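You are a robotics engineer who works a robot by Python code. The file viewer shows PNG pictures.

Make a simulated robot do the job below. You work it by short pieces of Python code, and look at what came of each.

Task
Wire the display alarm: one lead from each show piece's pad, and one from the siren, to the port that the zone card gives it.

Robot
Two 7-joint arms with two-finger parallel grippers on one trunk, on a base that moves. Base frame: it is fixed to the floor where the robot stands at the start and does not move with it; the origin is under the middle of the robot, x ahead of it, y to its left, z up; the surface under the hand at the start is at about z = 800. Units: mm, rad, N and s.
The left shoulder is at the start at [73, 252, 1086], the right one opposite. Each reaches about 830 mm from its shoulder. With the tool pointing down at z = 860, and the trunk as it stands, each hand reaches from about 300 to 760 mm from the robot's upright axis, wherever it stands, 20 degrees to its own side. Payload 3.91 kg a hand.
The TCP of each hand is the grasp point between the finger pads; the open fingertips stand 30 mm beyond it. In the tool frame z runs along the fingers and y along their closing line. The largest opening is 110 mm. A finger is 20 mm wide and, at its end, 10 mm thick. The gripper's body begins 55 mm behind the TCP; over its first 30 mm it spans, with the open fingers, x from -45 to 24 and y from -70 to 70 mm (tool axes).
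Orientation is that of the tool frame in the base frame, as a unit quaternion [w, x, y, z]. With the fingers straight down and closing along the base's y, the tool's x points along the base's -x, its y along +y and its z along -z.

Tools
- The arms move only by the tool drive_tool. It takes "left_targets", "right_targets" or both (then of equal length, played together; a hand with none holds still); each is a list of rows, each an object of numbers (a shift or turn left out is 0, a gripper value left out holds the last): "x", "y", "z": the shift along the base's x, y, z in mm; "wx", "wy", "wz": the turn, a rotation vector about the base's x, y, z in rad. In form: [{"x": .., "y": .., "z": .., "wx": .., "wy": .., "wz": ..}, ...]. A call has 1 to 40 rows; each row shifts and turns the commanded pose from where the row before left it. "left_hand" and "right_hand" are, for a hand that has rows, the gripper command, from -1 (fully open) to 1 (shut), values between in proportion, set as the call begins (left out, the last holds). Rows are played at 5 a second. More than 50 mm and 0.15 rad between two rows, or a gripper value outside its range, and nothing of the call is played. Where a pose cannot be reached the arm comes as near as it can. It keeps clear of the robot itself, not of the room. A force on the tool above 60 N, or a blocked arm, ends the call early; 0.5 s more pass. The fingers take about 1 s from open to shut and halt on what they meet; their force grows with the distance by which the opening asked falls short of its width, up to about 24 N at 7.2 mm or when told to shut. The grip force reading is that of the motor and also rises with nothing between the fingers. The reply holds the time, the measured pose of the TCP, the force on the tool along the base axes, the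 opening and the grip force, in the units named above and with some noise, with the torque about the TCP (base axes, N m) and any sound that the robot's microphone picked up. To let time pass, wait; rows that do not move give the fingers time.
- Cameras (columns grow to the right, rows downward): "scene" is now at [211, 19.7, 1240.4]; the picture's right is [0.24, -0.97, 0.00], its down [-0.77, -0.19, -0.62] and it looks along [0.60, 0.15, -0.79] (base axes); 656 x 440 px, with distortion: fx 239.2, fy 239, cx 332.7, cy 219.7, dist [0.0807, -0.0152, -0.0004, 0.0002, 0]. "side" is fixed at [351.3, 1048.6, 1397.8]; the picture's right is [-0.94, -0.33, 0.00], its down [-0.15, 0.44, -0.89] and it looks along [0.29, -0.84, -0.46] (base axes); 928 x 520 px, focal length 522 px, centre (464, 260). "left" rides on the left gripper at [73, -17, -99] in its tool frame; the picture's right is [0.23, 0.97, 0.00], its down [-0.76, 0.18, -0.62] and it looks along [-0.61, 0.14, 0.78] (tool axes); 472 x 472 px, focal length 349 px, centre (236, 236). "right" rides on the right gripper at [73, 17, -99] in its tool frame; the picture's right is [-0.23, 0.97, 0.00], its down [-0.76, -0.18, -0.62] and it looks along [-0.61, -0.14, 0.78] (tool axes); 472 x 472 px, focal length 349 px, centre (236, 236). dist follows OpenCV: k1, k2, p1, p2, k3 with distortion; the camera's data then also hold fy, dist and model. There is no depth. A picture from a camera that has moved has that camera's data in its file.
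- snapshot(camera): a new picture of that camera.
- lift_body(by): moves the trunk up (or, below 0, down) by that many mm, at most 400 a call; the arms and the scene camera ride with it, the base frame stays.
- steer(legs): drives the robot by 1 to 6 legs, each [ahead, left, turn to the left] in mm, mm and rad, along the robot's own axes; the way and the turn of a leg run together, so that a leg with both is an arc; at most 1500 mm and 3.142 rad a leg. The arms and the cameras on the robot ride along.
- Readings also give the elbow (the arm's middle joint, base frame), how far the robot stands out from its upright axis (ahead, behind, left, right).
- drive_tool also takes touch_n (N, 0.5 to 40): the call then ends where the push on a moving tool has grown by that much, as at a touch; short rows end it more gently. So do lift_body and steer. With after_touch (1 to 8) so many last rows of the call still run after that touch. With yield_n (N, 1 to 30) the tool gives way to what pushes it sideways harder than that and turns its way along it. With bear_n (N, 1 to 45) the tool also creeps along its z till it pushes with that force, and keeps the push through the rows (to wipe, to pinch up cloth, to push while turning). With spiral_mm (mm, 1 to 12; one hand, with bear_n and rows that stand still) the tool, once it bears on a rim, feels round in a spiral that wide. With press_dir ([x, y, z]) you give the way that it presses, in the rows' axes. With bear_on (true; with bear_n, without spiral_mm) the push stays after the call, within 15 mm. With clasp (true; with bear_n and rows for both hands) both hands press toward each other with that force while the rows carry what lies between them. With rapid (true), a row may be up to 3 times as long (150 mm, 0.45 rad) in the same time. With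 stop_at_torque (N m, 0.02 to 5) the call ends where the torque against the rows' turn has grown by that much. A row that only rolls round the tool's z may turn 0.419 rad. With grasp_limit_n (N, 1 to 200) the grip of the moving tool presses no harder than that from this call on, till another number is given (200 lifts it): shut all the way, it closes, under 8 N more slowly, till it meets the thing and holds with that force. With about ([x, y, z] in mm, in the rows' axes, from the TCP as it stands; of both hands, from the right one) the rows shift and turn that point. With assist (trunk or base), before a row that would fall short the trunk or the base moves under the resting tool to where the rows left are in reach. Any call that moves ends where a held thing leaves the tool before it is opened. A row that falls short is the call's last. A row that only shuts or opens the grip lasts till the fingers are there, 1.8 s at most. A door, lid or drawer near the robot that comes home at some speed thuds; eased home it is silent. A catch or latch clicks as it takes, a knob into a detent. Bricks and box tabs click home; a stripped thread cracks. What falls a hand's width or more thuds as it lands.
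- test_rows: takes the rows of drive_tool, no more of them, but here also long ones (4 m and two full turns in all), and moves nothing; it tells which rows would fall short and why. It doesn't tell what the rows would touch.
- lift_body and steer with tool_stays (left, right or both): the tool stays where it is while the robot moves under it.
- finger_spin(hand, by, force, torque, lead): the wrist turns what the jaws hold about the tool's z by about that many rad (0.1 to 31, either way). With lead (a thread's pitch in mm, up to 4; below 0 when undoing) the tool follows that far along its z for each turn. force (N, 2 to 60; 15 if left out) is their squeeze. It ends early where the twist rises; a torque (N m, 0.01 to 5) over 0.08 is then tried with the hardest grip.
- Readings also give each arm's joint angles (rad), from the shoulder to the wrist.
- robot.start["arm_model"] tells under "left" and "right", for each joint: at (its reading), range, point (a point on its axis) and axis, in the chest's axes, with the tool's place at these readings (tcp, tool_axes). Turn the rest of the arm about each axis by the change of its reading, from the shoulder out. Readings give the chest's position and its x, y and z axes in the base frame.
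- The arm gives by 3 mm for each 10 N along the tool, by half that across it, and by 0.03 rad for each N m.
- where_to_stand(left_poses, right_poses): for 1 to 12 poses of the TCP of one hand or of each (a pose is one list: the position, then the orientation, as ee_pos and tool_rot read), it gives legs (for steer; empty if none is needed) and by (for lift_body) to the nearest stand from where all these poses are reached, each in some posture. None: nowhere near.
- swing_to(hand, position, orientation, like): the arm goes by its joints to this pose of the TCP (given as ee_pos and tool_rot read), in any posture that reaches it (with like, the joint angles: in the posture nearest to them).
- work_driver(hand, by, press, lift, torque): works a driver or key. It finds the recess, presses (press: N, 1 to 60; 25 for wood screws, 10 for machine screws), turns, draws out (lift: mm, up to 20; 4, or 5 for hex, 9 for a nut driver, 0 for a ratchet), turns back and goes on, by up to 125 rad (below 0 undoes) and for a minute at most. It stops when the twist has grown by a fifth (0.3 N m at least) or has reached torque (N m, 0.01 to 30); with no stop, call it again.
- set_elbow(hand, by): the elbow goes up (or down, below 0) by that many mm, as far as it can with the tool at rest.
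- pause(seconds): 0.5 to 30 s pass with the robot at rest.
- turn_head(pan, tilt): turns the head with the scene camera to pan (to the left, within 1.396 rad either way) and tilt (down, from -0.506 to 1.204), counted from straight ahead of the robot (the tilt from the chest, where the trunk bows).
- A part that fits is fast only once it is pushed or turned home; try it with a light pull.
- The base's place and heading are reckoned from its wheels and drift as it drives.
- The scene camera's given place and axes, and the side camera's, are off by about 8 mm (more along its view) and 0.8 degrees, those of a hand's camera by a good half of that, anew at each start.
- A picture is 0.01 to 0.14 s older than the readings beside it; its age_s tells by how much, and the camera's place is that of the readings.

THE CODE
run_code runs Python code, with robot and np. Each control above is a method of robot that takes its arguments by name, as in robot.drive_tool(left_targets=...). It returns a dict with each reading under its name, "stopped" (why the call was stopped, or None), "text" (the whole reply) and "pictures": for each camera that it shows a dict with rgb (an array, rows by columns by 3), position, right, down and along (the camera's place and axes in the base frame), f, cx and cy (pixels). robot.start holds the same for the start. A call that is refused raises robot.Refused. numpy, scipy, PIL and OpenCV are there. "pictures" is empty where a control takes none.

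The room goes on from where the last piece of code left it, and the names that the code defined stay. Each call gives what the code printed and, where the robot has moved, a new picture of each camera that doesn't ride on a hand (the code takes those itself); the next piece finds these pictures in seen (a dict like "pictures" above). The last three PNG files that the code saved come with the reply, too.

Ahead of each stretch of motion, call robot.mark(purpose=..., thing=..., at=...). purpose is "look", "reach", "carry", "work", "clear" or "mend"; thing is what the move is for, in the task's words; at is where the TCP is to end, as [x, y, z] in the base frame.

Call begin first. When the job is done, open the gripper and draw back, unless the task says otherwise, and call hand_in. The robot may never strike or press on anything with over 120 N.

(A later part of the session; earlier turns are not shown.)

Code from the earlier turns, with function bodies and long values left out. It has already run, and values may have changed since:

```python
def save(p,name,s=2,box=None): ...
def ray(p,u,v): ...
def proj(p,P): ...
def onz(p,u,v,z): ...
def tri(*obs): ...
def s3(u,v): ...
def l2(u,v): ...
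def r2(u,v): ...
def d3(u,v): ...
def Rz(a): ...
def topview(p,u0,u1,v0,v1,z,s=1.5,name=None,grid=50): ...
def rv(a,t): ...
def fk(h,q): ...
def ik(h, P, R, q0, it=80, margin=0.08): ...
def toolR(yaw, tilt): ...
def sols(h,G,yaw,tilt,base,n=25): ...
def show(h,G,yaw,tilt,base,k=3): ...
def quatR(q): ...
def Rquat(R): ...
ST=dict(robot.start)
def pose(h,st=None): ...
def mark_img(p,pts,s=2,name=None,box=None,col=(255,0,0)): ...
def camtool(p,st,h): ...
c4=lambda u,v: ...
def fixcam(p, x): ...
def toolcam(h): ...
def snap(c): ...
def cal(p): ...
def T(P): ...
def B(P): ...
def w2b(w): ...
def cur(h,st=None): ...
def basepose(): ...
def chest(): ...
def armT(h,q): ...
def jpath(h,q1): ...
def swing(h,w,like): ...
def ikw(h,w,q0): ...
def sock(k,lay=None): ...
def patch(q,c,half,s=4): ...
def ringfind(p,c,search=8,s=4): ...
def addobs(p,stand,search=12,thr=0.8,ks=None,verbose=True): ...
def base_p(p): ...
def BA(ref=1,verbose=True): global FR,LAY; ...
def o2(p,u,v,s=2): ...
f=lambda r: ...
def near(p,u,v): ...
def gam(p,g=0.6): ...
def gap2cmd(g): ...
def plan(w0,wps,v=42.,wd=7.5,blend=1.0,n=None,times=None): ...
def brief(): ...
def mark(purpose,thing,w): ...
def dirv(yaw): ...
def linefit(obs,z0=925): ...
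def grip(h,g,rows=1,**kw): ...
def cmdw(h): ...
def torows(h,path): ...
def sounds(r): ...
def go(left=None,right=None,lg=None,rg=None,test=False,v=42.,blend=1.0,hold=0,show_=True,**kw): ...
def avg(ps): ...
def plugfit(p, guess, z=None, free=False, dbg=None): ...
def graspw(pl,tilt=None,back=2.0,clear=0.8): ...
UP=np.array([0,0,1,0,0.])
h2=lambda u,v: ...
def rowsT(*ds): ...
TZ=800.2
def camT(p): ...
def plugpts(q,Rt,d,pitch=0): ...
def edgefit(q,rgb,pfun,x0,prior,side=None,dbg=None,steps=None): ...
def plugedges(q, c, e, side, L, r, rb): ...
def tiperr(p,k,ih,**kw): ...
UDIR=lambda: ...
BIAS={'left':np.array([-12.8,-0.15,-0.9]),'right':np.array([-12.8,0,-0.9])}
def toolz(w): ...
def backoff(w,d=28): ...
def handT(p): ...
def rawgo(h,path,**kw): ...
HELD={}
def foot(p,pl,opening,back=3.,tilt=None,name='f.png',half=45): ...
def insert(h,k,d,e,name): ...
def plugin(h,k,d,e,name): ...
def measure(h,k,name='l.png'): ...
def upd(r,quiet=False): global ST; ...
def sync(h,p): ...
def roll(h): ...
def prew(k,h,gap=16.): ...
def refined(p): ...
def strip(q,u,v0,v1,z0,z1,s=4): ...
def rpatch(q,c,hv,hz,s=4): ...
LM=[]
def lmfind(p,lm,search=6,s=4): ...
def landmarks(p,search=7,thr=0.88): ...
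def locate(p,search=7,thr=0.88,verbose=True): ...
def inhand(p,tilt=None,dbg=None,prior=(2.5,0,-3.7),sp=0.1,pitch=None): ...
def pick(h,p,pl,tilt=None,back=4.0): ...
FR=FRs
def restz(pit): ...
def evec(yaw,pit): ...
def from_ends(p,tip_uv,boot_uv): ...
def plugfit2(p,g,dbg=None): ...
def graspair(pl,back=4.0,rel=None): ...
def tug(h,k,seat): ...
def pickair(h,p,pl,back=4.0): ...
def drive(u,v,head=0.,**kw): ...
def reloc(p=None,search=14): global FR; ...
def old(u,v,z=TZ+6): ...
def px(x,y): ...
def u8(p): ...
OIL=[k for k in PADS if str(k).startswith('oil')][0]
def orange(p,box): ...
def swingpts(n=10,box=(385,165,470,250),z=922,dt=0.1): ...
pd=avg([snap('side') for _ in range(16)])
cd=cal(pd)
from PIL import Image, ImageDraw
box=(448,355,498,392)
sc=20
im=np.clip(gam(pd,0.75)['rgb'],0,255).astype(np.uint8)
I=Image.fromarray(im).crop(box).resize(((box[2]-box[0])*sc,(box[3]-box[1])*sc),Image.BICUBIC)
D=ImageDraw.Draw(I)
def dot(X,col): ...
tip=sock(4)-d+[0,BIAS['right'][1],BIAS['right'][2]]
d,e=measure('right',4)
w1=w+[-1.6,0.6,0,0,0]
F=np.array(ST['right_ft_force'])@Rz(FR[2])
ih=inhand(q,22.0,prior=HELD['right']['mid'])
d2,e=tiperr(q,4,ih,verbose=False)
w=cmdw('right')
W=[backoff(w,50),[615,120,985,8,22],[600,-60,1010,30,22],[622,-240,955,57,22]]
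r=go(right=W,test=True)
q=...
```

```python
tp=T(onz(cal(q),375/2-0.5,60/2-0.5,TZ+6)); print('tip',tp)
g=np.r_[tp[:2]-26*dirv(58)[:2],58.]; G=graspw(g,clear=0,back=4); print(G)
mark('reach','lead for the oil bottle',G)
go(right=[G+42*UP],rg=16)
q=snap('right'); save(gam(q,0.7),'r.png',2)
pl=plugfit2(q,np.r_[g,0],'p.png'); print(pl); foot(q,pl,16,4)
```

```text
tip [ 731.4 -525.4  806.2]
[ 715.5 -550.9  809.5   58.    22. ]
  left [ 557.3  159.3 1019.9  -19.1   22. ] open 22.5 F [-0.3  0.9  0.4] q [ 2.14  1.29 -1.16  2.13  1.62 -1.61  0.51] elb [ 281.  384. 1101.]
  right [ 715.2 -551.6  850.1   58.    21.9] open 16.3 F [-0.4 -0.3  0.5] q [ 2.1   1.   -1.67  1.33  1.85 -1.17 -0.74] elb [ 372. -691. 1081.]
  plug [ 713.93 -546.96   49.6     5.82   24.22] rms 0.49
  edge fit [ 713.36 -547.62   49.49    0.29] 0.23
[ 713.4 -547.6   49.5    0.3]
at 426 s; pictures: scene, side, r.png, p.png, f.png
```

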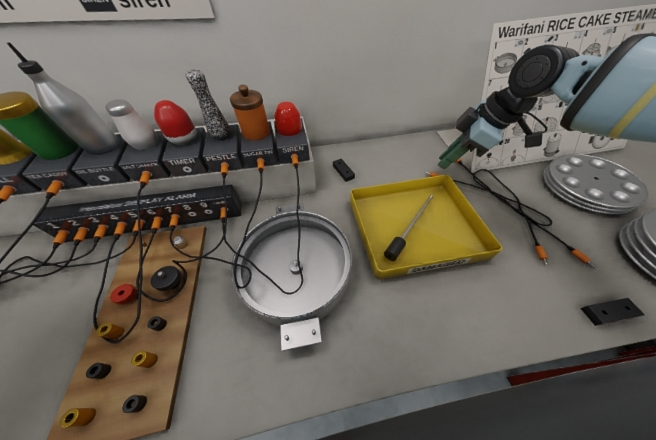

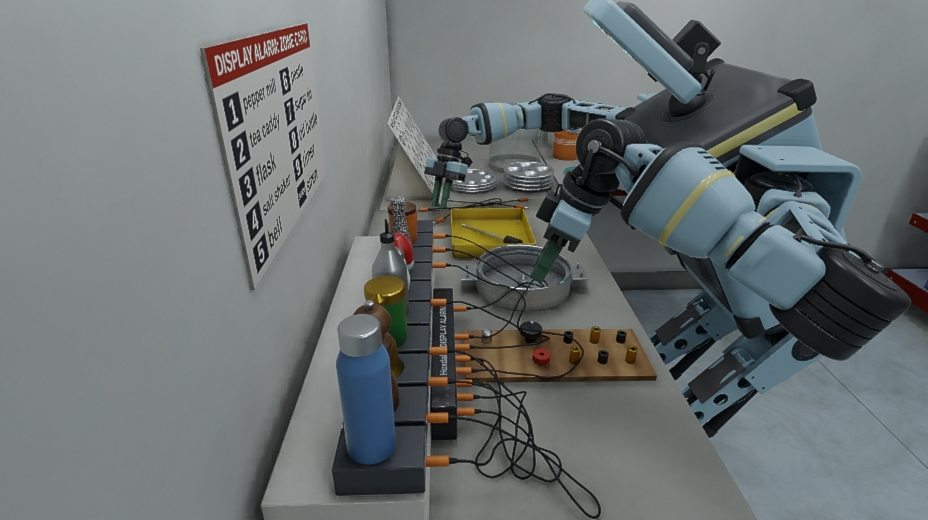

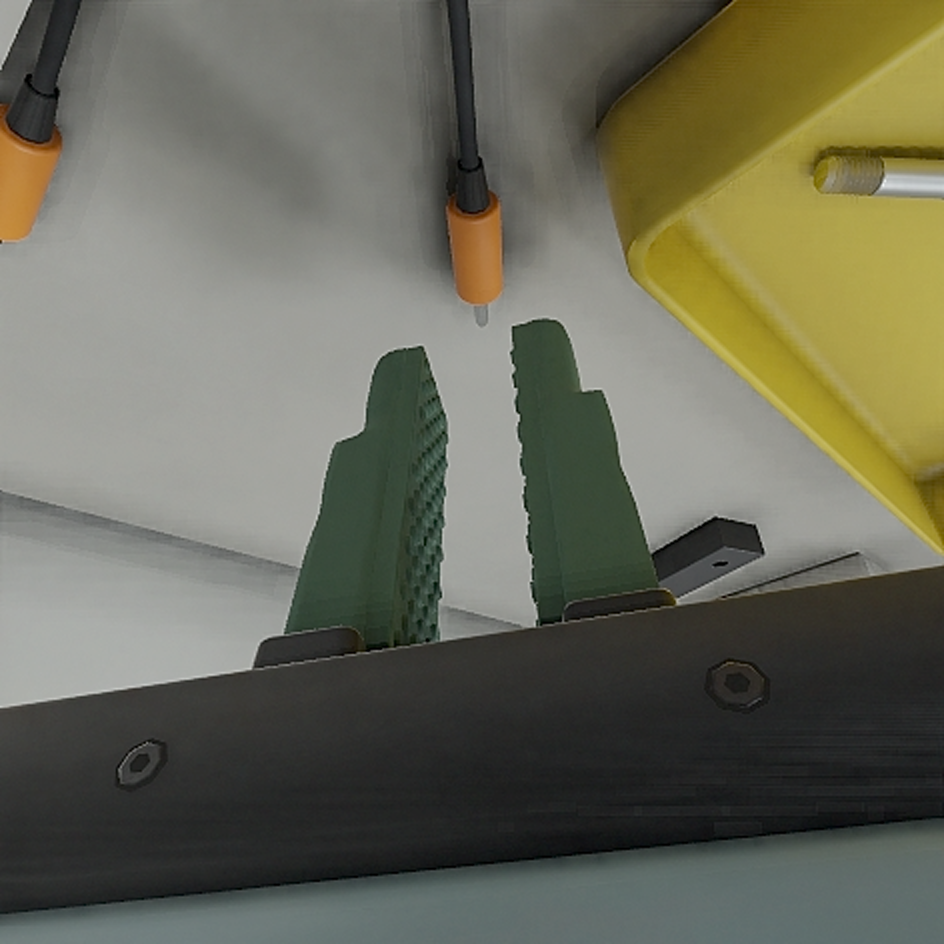

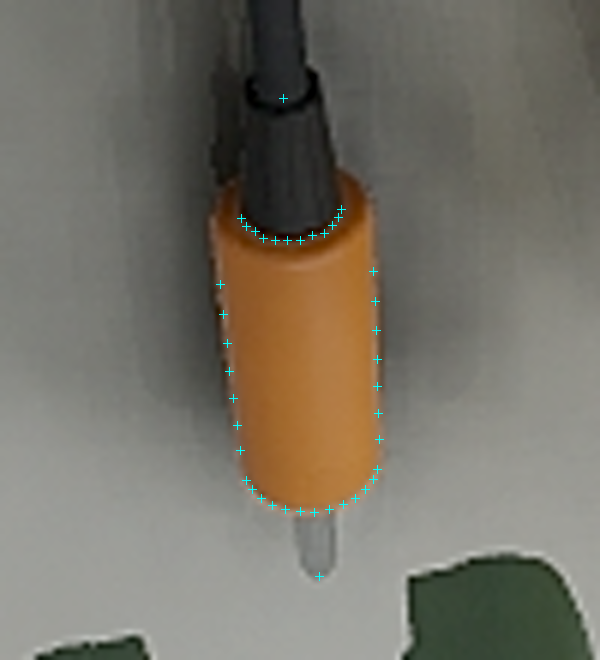

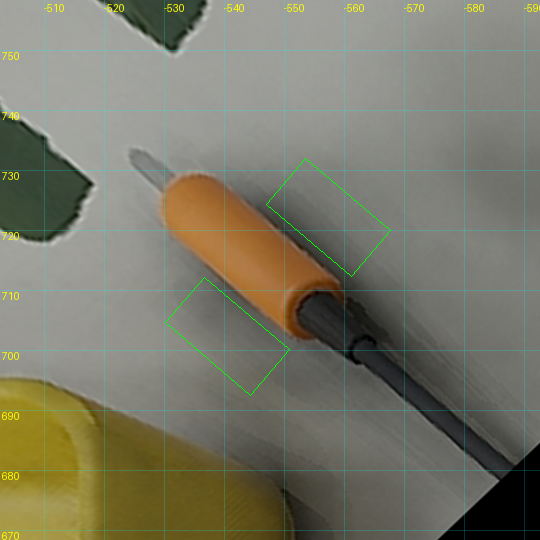

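```python
cq=cal(q); nl=dirv(pl[2]+90)[:3]; al=dirv(pl[2])[:3]; P0=np.r_[pl[:2],0]
for px_,z in (((627,258),837),((633,240),837),((632,278),837),((597,135),801)):
    X=T(onz(cq,px_[0]/2-0.25,px_[1]/2-0.25,z)); print(X,'lateral',round((X-P0)@nl,1),'along',round((X-P0)@al,1))
# outer face of the left finger: ray meets the finger's back plane (tool x=+10)
P,Rm=pose('right')
for px_ in ((572,335),(581,390),(606,392),(622,470),(658,585)):
    o,dv=ray(cq,px_[0]/2-0.25,px_[1]/2-0.25); ot=Rm.T@(o-P); dt=Rm.T@dv; s_=(10-ot[0])/dt[0]; print('finger',(ot+s_*dt).round(1))
```

```text
[ 679.2 -546.9  837. ] lateral 26.5 along -21.6
[ 676.1 -549.7  837. ] lateral 27.0 along -25.8
[ 681.3 -541.8  837. ] lateral 28.1 along -16.4
[ 678.5 -546.5  801. ] lateral 27.2 along -21.8
finger [10.  20.7 22.3]
finger [10.  20.   3.4]
finger [10.  23.8  1.4]
finger [ 10.   22.9 -18.6]
finger [ 10.   23.4 -40. ]
at 426 s; pictures: none, as the robot has not moved
```

```python
pl2=pl.copy(); pl2[:2]-=0.6*nl[:2]
q2=pick('right',q,pl2)
if q2 is not None:
    w=cmdw('right')
    W=[w+[2,-1,50,0,0],[680,-580,960,46,30],[600,-650,1070,42,42],[550,-680,1170,40,52],[545,-680,1260,40,57]]
    r=go(right=W,v=28,blend=1.5,test=True)
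```

```text
stop: stopped in row 6 (right hand): the force on the tool changed by as much as was asked; the commanded pose now l
  touch at [ 710.8 -551.1  808.6   49.6   22. ] planned [ 712.5 -550.2  809.5   49.5   22. ]
  right open 10.8 grip 23.7 F [-0.2  0.9  0.4] t 428.8
  in hand [ 4.18 -0.31 -3.69] pitch 1.0 tip [30.78 -0.31 -3.23] rms 0.24
22 rows: every row is in reach
at 429 s; pictures: scene, side, ih.png
```

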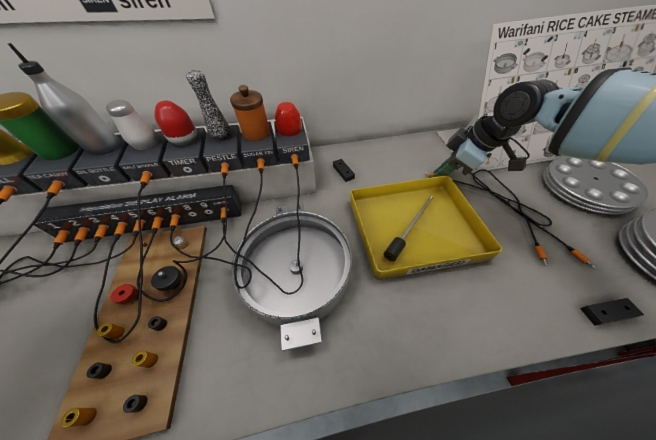

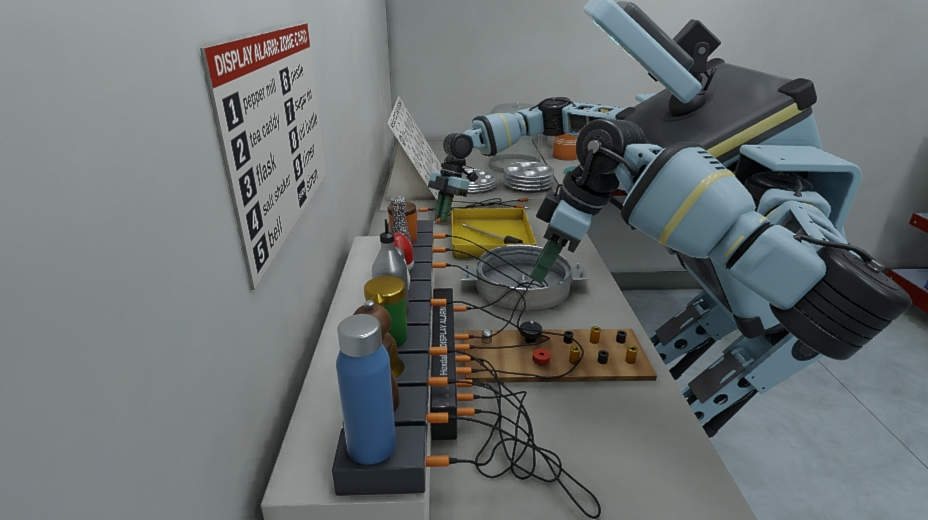

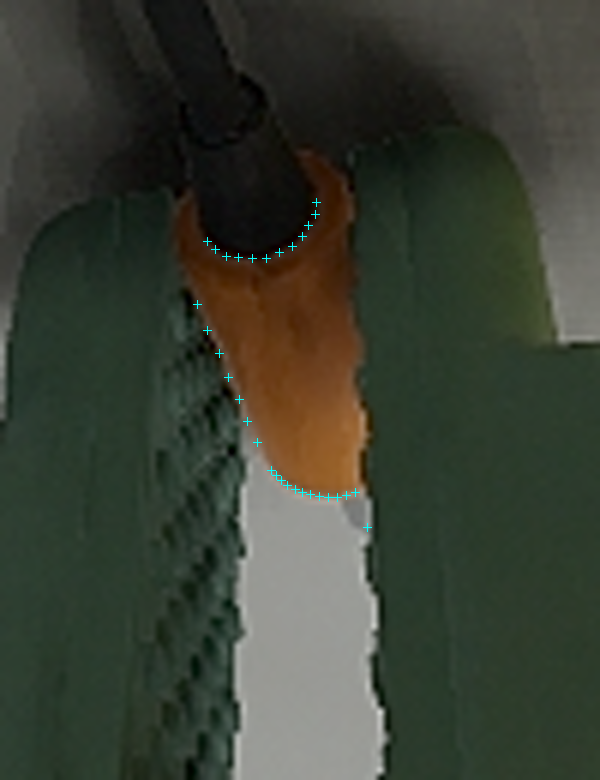

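```python
mark('carry','lead for the oil bottle',W[-1])
go(right=W,v=28,blend=1.5,hold=1)
ps=snap('scene'); save(gam(ps,0.8),'s.png',4,(360,60,650,320))
pd=snap('side'); save(gam(pd,0.8),'d.png',4,(370,0,600,280))
```

```text
left [ 557.4  159.1 1019.7  -19.1   22. ] open 22.5 F [-0.9  0.1  0.4] q [ 2.13  1.29 -1.16  2.13  1.62 -1.6   0.51] elb [ 281.  387. 1102.]
  right [ 546.3 -679.6 1261.5   40.    56.9] open 10.8 F [-0.7 -1.1 -0.7] q [ 2.53  1.43 -1.04  1.42  2.06 -1.66 -0.41] elb [ 226. -754. 1131.]
at 434 s; pictures: scene, side, s.png, d.png
```

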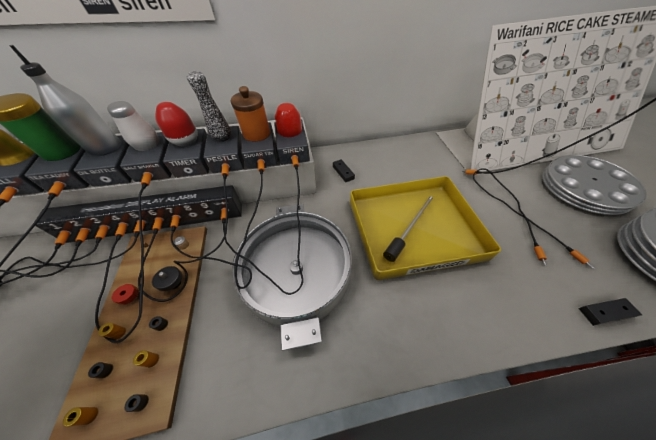

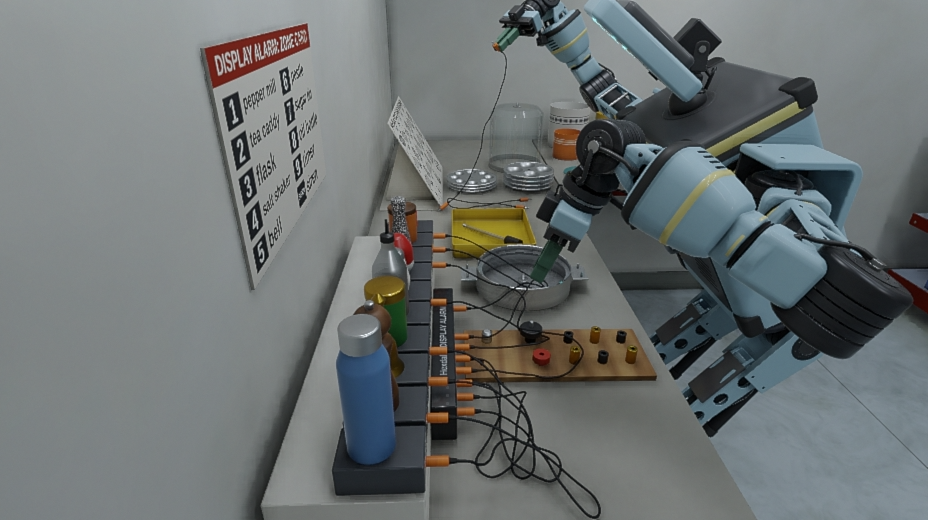

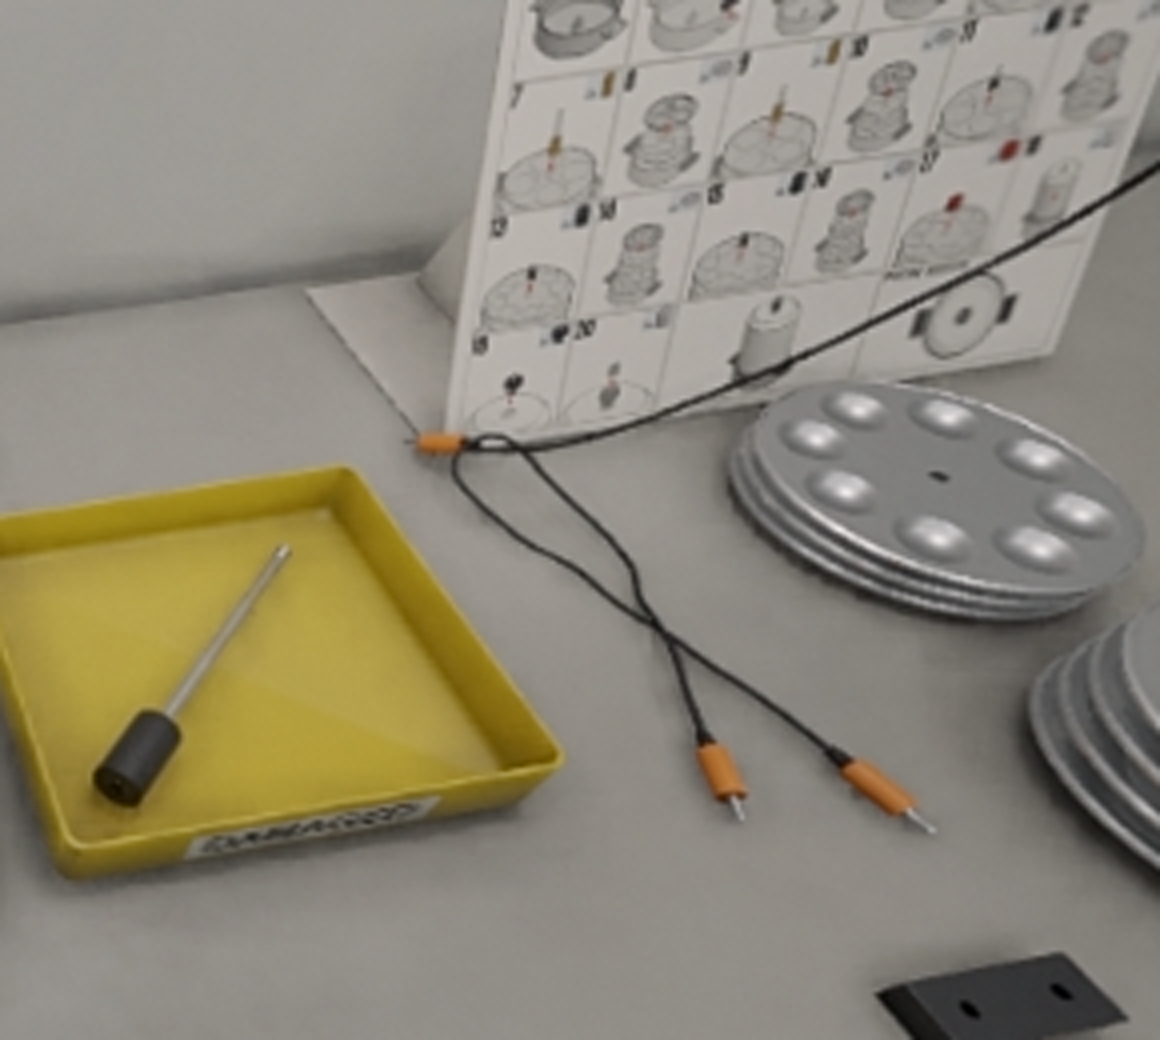

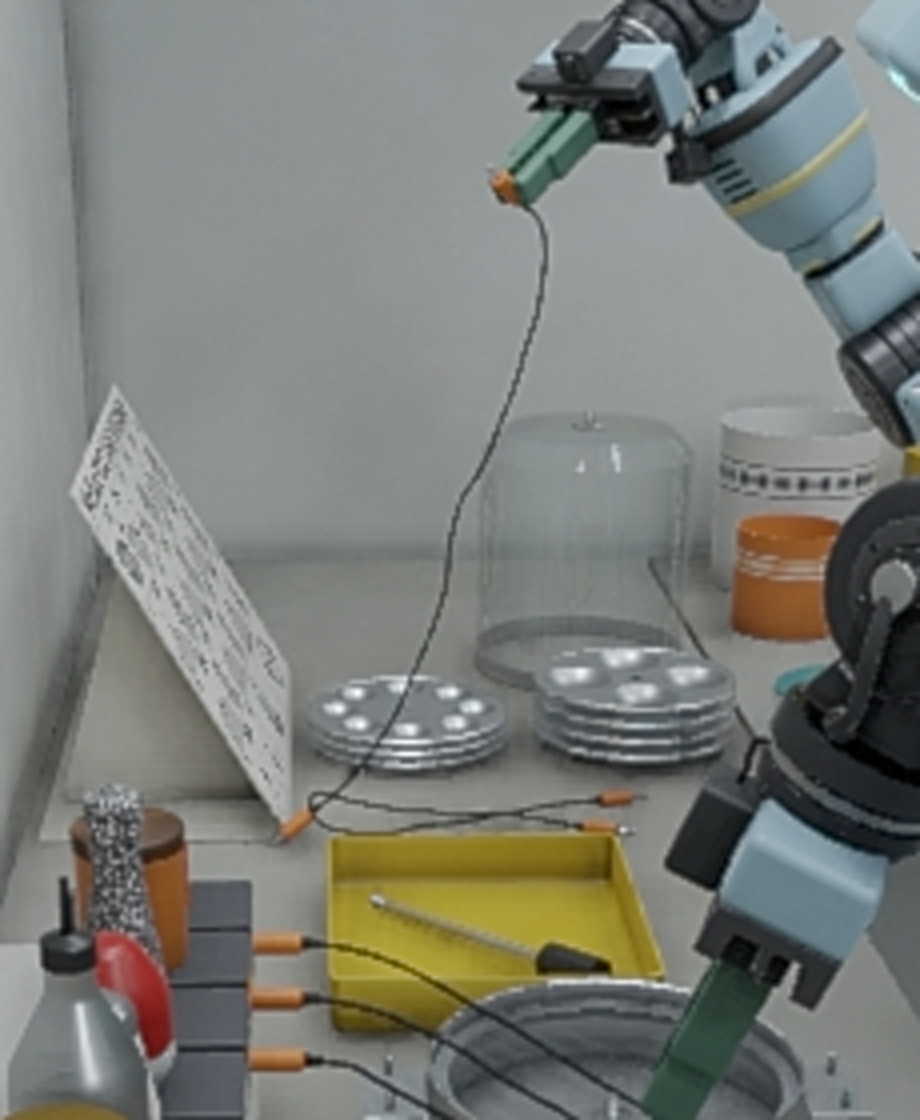

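```python
W=[[610,-635,1315,42,59],[670,-570,1375,45,61],[660,-480,1425,50,62]]
r=go(right=W,v=24,blend=1.5,test=True)
if 'every row' in r['text']:
    mark('carry','lead for the oil bottle',W[-1])
    go(right=W,v=24,blend=1.5,hold=2)
    ps=snap('scene'); save(gam(ps,0.8),'s.png',4,(360,60,650,320))
    pd=snap('side'); save(gam(pd,0.8),'d.png',4,(370,0,600,280))
```

```text
16 rows: every row is in reach
  left [ 557.3  159.  1019.8  -19.1   22. ] open 22.5 F [-0.6  0.1  0.3] q [ 2.14  1.29 -1.16  2.13  1.62 -1.61  0.51] elb [ 280.  387. 1100.]
  right [ 659.2 -478.9 1426.4   49.8   61.9] open 10.8 F [-0.4 -0.  -0.7] q [ 2.81  0.7  -1.14  0.85  1.99 -1.61 -0.34] elb [ 365. -626. 1270.]
at 439 s; pictures: scene, side, s.png, d.png
```

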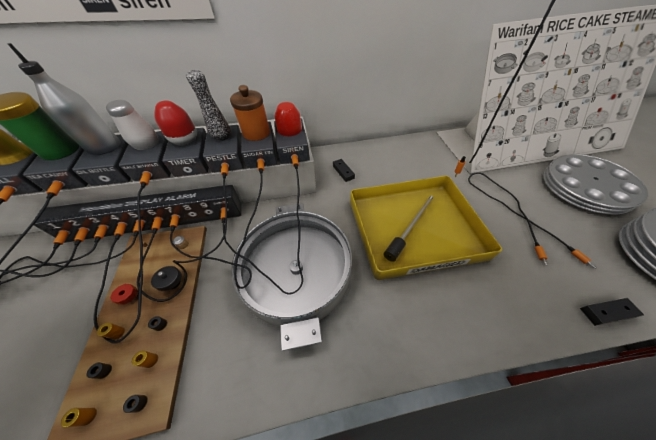

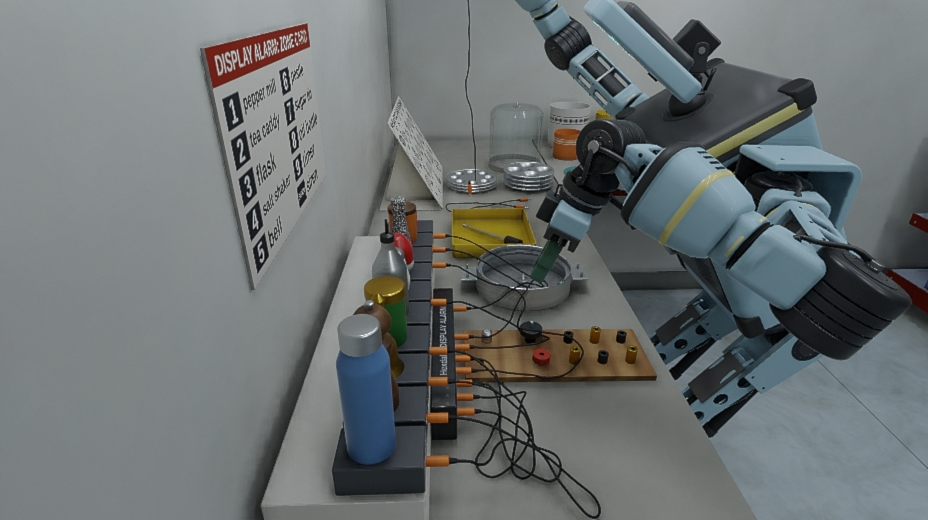

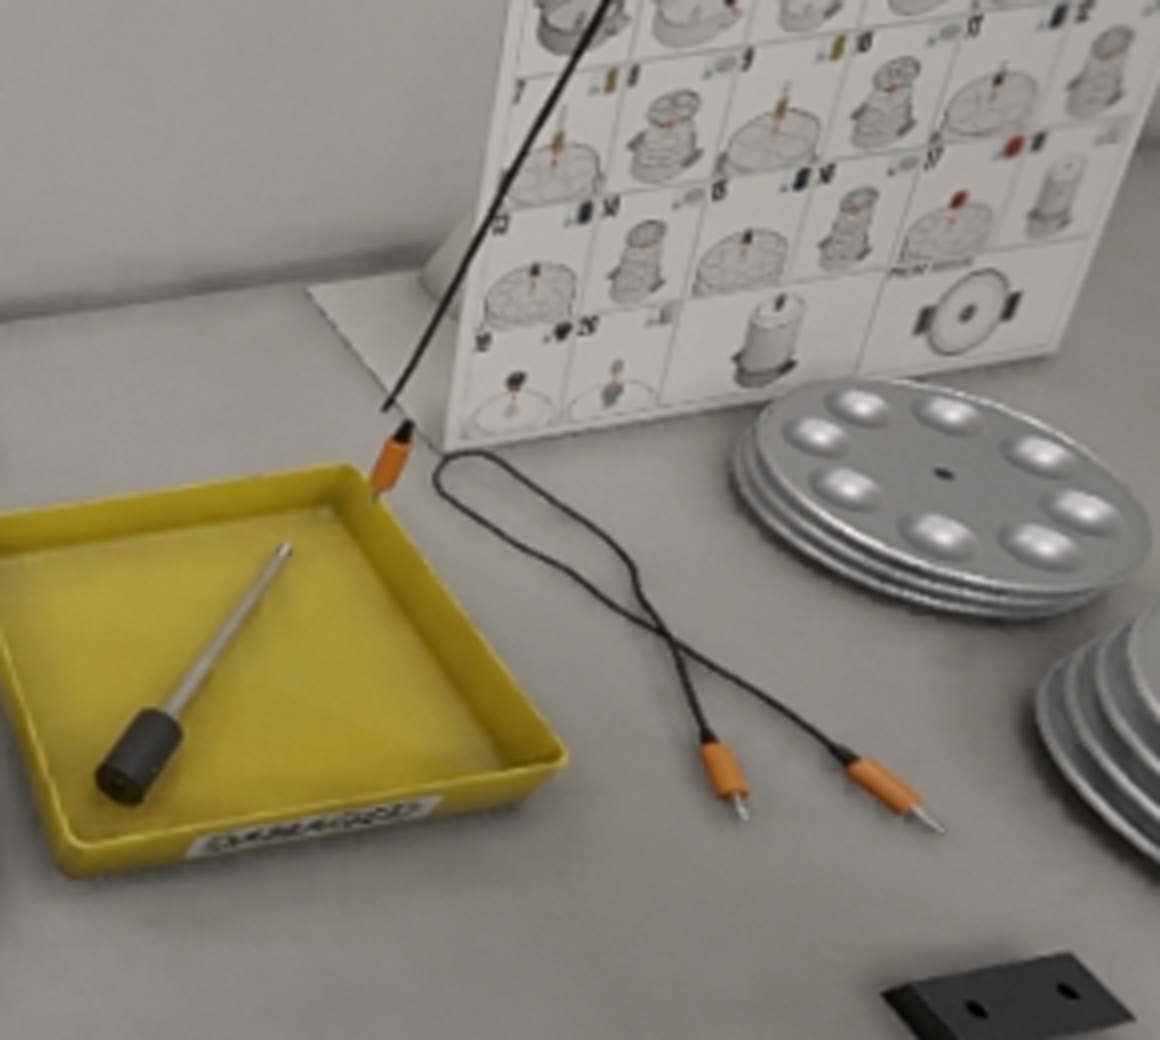

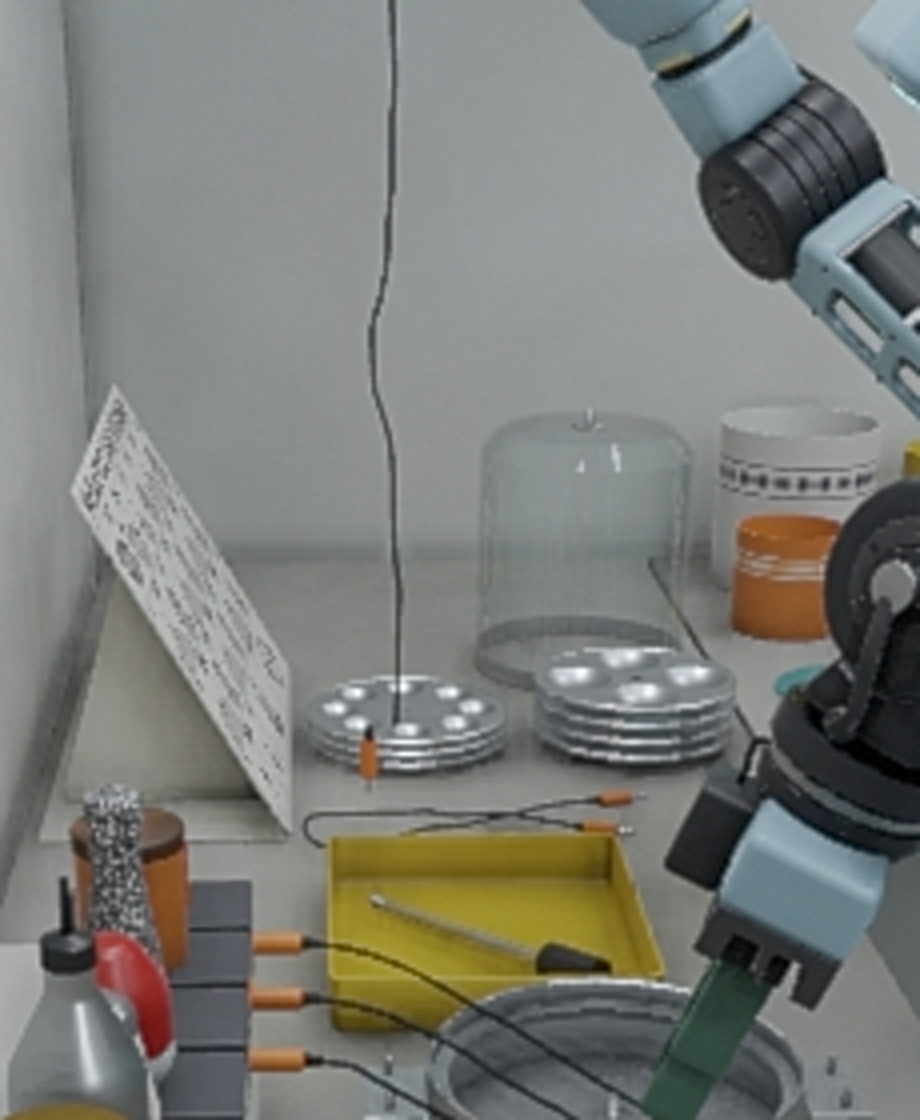

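```python
b=basepose(); fb=np.array([14,100]); sh=np.r_[b[:2]-fb,0,0,0]
W0=[np.array([452,-104,1452,68,63.])+sh]
pw8=prew(8,'right',gap=10); pwo=prew(OIL,'right')
chk=[np.array(w,float)+sh for w in ([430,-45,1440,80,62],[416,-10,1400,85,60],[418,-5,1345,85,58],[470,-10,1270,65,52],[560,-40,1150,35,38],[610,0,980,5,25],pwo+[-12,0,25,0,0],pwo+[38,0,0,0,0])]
r=go(right=W0+chk,v=48,blend=1,test=True)
if 'every row' in r['text']:
    mark('carry','lead for the oil bottle',[452,-104,1452,68,63])
    go(right=W0,v=26,blend=0.7)
    drive(*fb); reloc(); brief()
    print(swingpts(10))
```

```text
26 rows: every row is in reach
  left [ 557.5  159.1 1019.9  -19.1   22. ] open 22.5 F [ 0.2 -0.2  0.6] q [ 2.14  1.29 -1.16  2.13  1.63 -1.61  0.51] elb [ 279.  384. 1098.]
  right [ 523.4 -382.9 1451.9   67.7   63.2] open 10.8 F [ 0.3 -0.2  0.2] q [ 2.79  0.74 -0.94  1.22  2.2  -1.62 -0.1 ] elb [ 362. -635. 1263.]
base [ 12.8 102.3  -0.1] t 447.9
reloc 4 [-1.5 -1.1 -3.1 -0. ] rms 0.04 base [ 14.3 102.8   0. ]
  left [ 483.   442.2 1018.8  -19.3   22. ] open 22.5 F [ 0.3  0.8 -0.9] q [ 2.14  1.29 -1.16  2.13  1.63 -1.61  0.51] elb [ 206.  668. 1102.]
  right [ 446.1  -98.2 1451.5   67.4   63.2] open 10.8 F [ 0.2 -0.2  0.2] q [ 2.79  0.74 -0.94  1.22  2.2  -1.62 -0.1 ] elb [ 282. -355. 1263.]
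[[ 448.  -112.2   96. ]
 [ 463.7 -131.5   86. ]
 [ 471.1 -148.3   90. ]
 [ 473.  -159.3   96. ]
 [ 468.4 -175.5  100. ]
 [ 459.  -181.8   97. ]
 [ 441.5 -178.8  108. ]
 [ 428.4 -169.5  109. ]
 [ 417.1 -156.   109. ]
 [ 410.9 -140.1  110. ]]
at 449 s; pictures: scene, side
```

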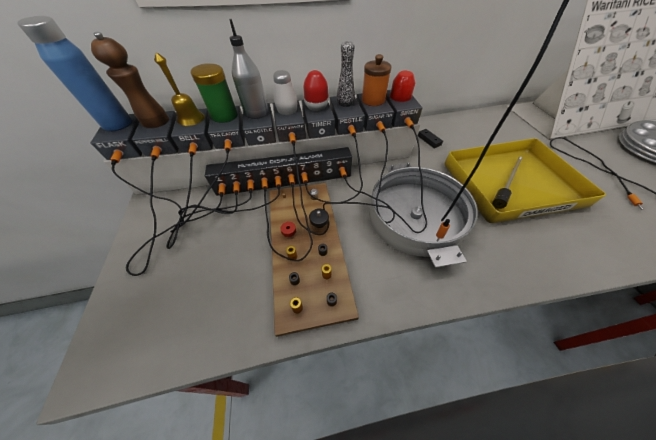

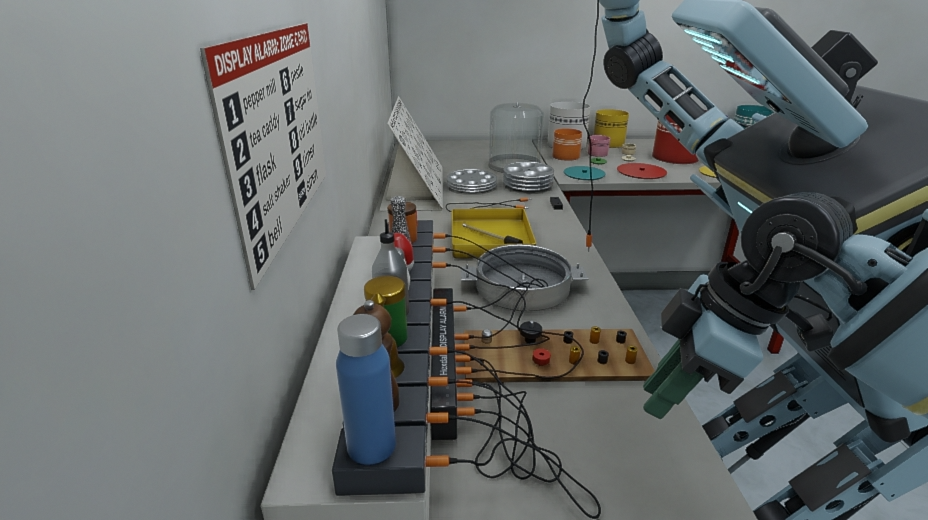

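```python
r=upd(robot.pause(seconds=12)); print(swingpts(8))
pw=prew(8,'right',gap=10); print(pw)
W1=[[428,-45,1440,80,62],[414,-8,1400,85,60],[416,-3,1345,85,58],[465,0,1280,72,52],[545,-20,1195,48,42],[605,-110,1090,25,32],[600,-50,985,8,25],[628,26,925,0,22],pw+[-3,0,35,0,0],pw]
r=go(right=W1,v=27,blend=1.4,test=True)
```

```text
[[ 439.9 -142.4   92. ]
 [ 439.9 -142.2   91. ]
 [ 439.8 -142.3   93. ]
 [ 440.  -142.2   92. ]
 [ 439.9 -142.2   91. ]
 [ 439.9 -142.2   91. ]
 [ 439.9 -142.2   91. ]
 [ 439.9 -142.4   92. ]]
[645.8  30.6 836.4   0.   22. ]
35 rows: every row is in reach
at 465 s; pictures: scene, side
```

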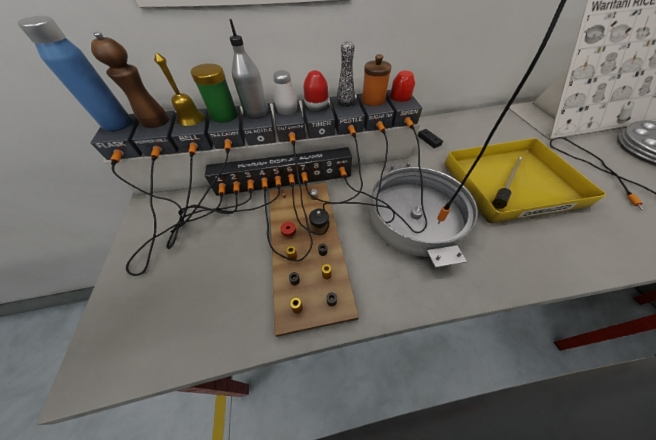

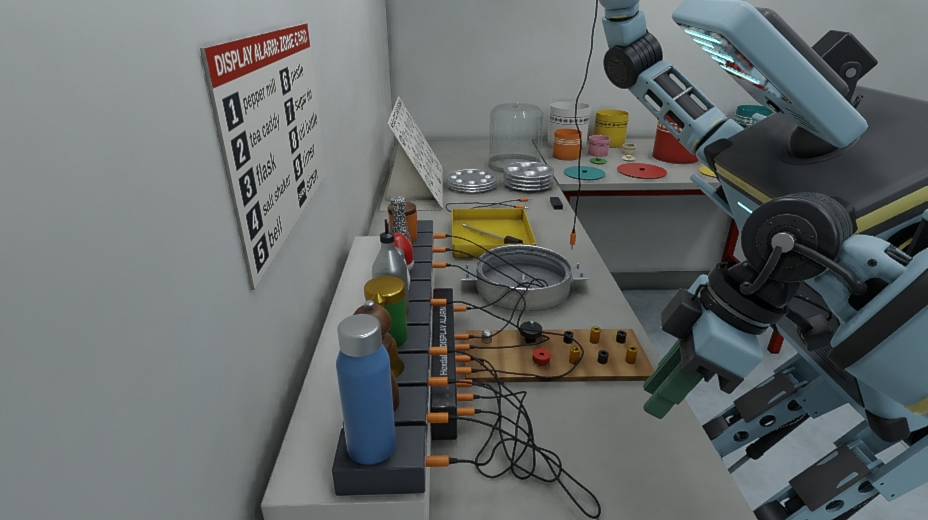

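```python
mark('carry','lead for the oil bottle',pw)
go(right=W1,v=26,blend=1.4,hold=1)
d,e=measure('right',8)
ps=snap('scene'); save(gam(ps,0.8),'s.png',4,(240,130,490,330))
```

```text
left [ 483.1  439.6 1018.4  -19.4   22. ] open 22.5 F [ 0.7 -0.1  0.4] q [ 2.14  1.29 -1.16  2.13  1.62 -1.61  0.51] elb [ 204.  667. 1102.]
  right [644.7  30.1 836.2   0.1  22.2] open 10.8 F [-0.9  0.7  0. ] q [ 2.09  0.35 -1.7   1.49  1.2  -1.29  1.22] elb [ 413. -234. 1074.]
  in hand [ 4.27 -0.37 -3.67] pitch 1.4 tip [30.86 -0.37 -3.03] rms 0.22
  locate: [('d', 6), ('d', 7)] shift [-1.4  2.  -0. ] turn [-0. -0.  0.] rms 0.08
  socket - tip [10.57  1.4  -1.96] plug yaw, pitch [0.2 1.5]
at 473 s; pictures: scene, side, l.png, s.png
```

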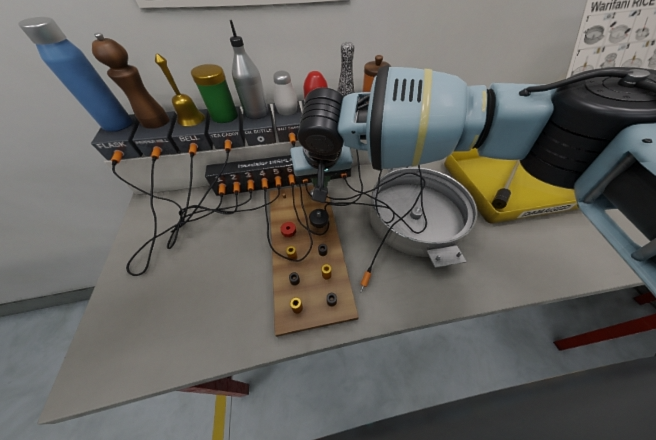

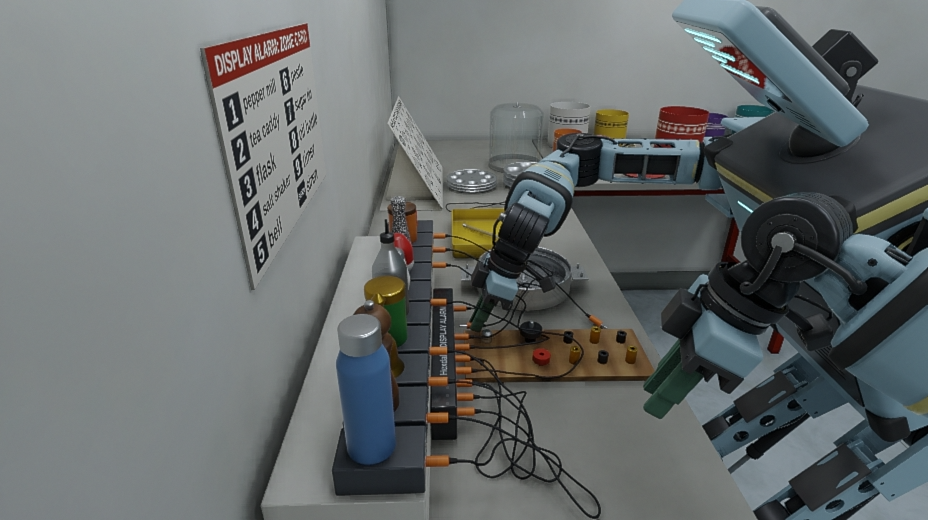

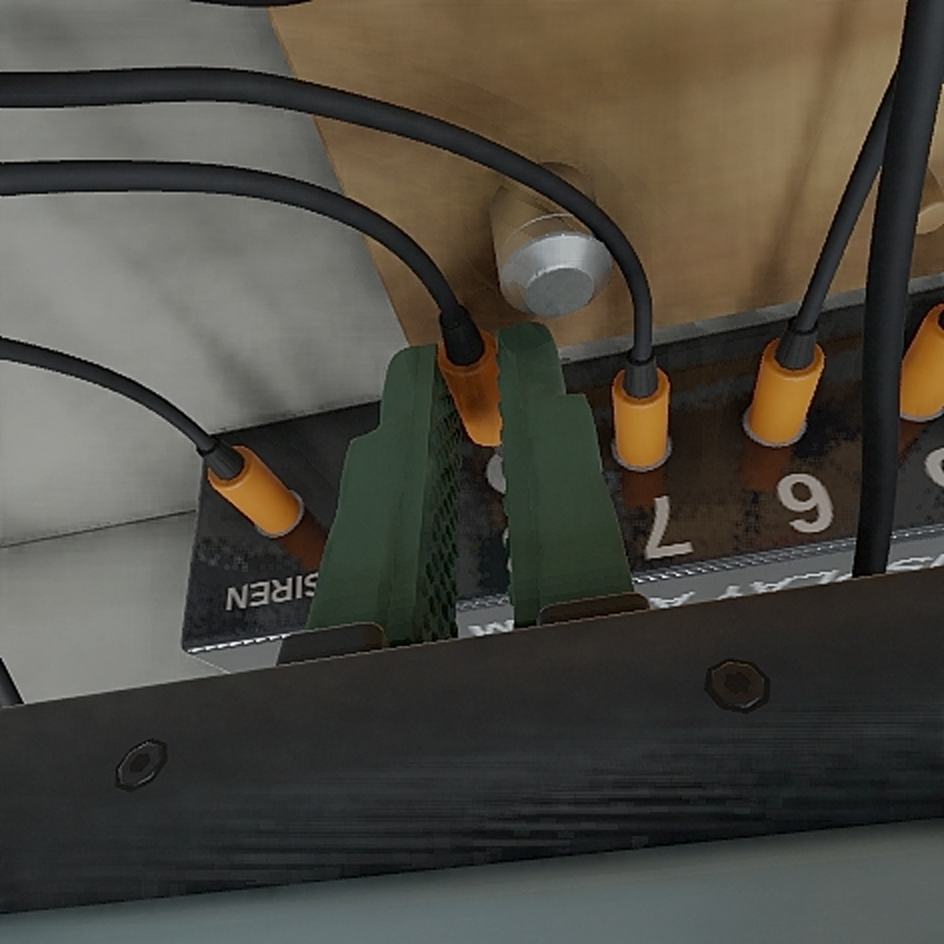

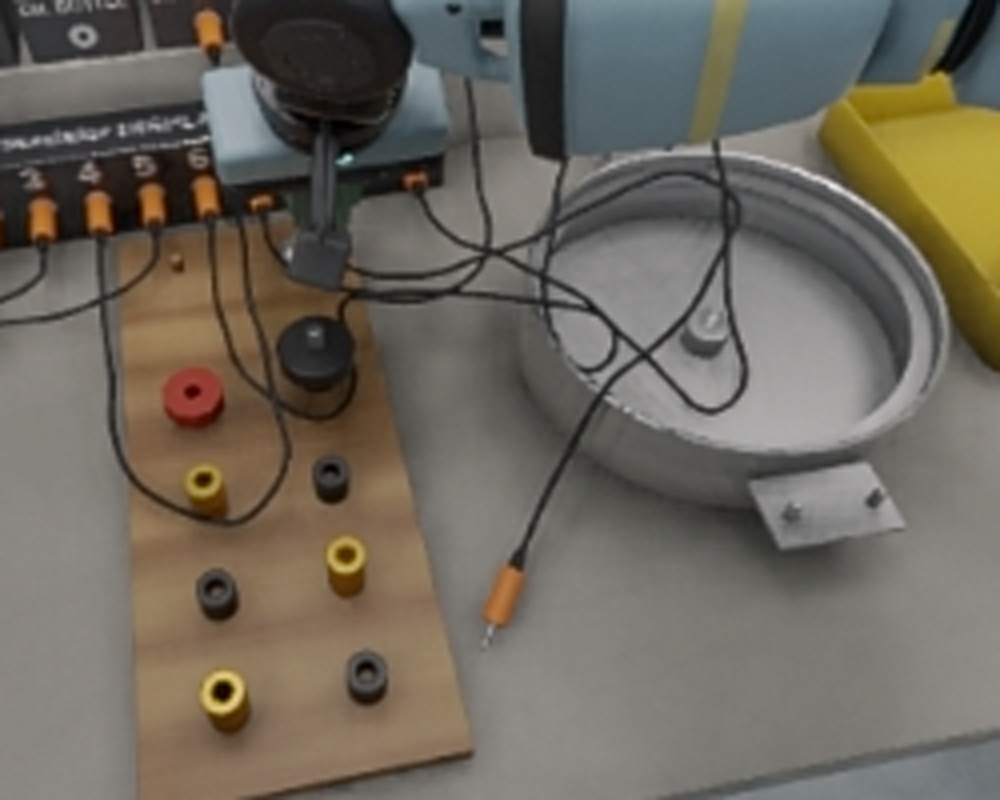

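```python
print([l[0] for l in LM])
q=snap('right')
for lm in LM:
    r_=lmfind(q,lm,14)
    if r_ and r_[1]>0.4: print(lm[0],np.round(r_[0],1),round(r_[1],2), np.round(np.array(r_[0])-proj(cal(q),B(lm[1])),1))
```

```text
[('d', 1), ('d', 2), ('d', 3), ('d', 4), ('d', 5), ('d', 6), ('d', 7), ('d', 8), ('d', 9), ('d', 10), ('pepp', 15), ('pepp', -15), ('bell', 15), ('bell', -15), ('tea ', 15), ('tea ', -15), ('oil ', 15), ('oil ', -15), ('salt', 15), ('salt', -15), ('time', 15), ('time', -15), ('pest', 15), ('pest', -15), ('suga', 15), ('suga', -15), ('sire', 15), ('sire', -15)]
('d', 6) [401.5 249.9] 0.99 [ 3.1 -4.5]
('d', 7) [329.8 261.9] 0.99 [ 3.  -4.3]
('d', 10) [136.7 294.2] 0.87 [ 2.9 -3.9]
('salt', 15) [437.8 494.7] 0.76 [ 6.5 37.1]
at 473 s; pictures: none, as the robot has not moved
```

```python
d,e=tiperr(q,8,HELD['right'],thr=0.84)
```

```text
locate: [('d', 6), ('d', 7), ('d', 10)] shift [-1.4  2.  -0. ] turn [-0. -0.  0.] rms 0.06
  socket - tip [10.59  1.4  -1.96] plug yaw, pitch [0.2 1.5]
at 473 s; pictures: none, as the robot has not moved
```

```python
ok=plugin('right',8,d,e,'lead for the oil bottle')
ps=avg([snap('scene') for _ in range(4)]); save(gam(ps,0.8),'s.png',6,(320,220,440,320))
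pd=avg([snap('side') for _ in range(4)]); save(gam(pd,0.7),'d.png',8,(530,275,630,345))
```

```text
stop: stopped in row 13 (right hand): the force on the tool changed by as much as was asked; the commanded pose now 
  > heard: snap
  short of seat by -0.5 F [-4.9 -3.3 -0.3] t 476.0
  in hand [ 4.28 -0.33 -3.66] pitch 1.8 tip [30.87 -0.33 -2.83] rms 0.24
  socket - tip [-13.56   0.07  -0.94] plug yaw, pitch [-0.3  1.2]
  tug F [ 1.4 -3.2 -1.3]
  in hand [ 4.28 -0.34 -3.66] pitch 1.8 tip [30.86 -0.34 -2.83] rms 0.24
  socket - tip [-13.55   0.11  -0.98] plug yaw, pitch [-0.5  1.6]
SEATED 8
at 477 s; pictures: scene, side, seat.png, s.png, d.png
```

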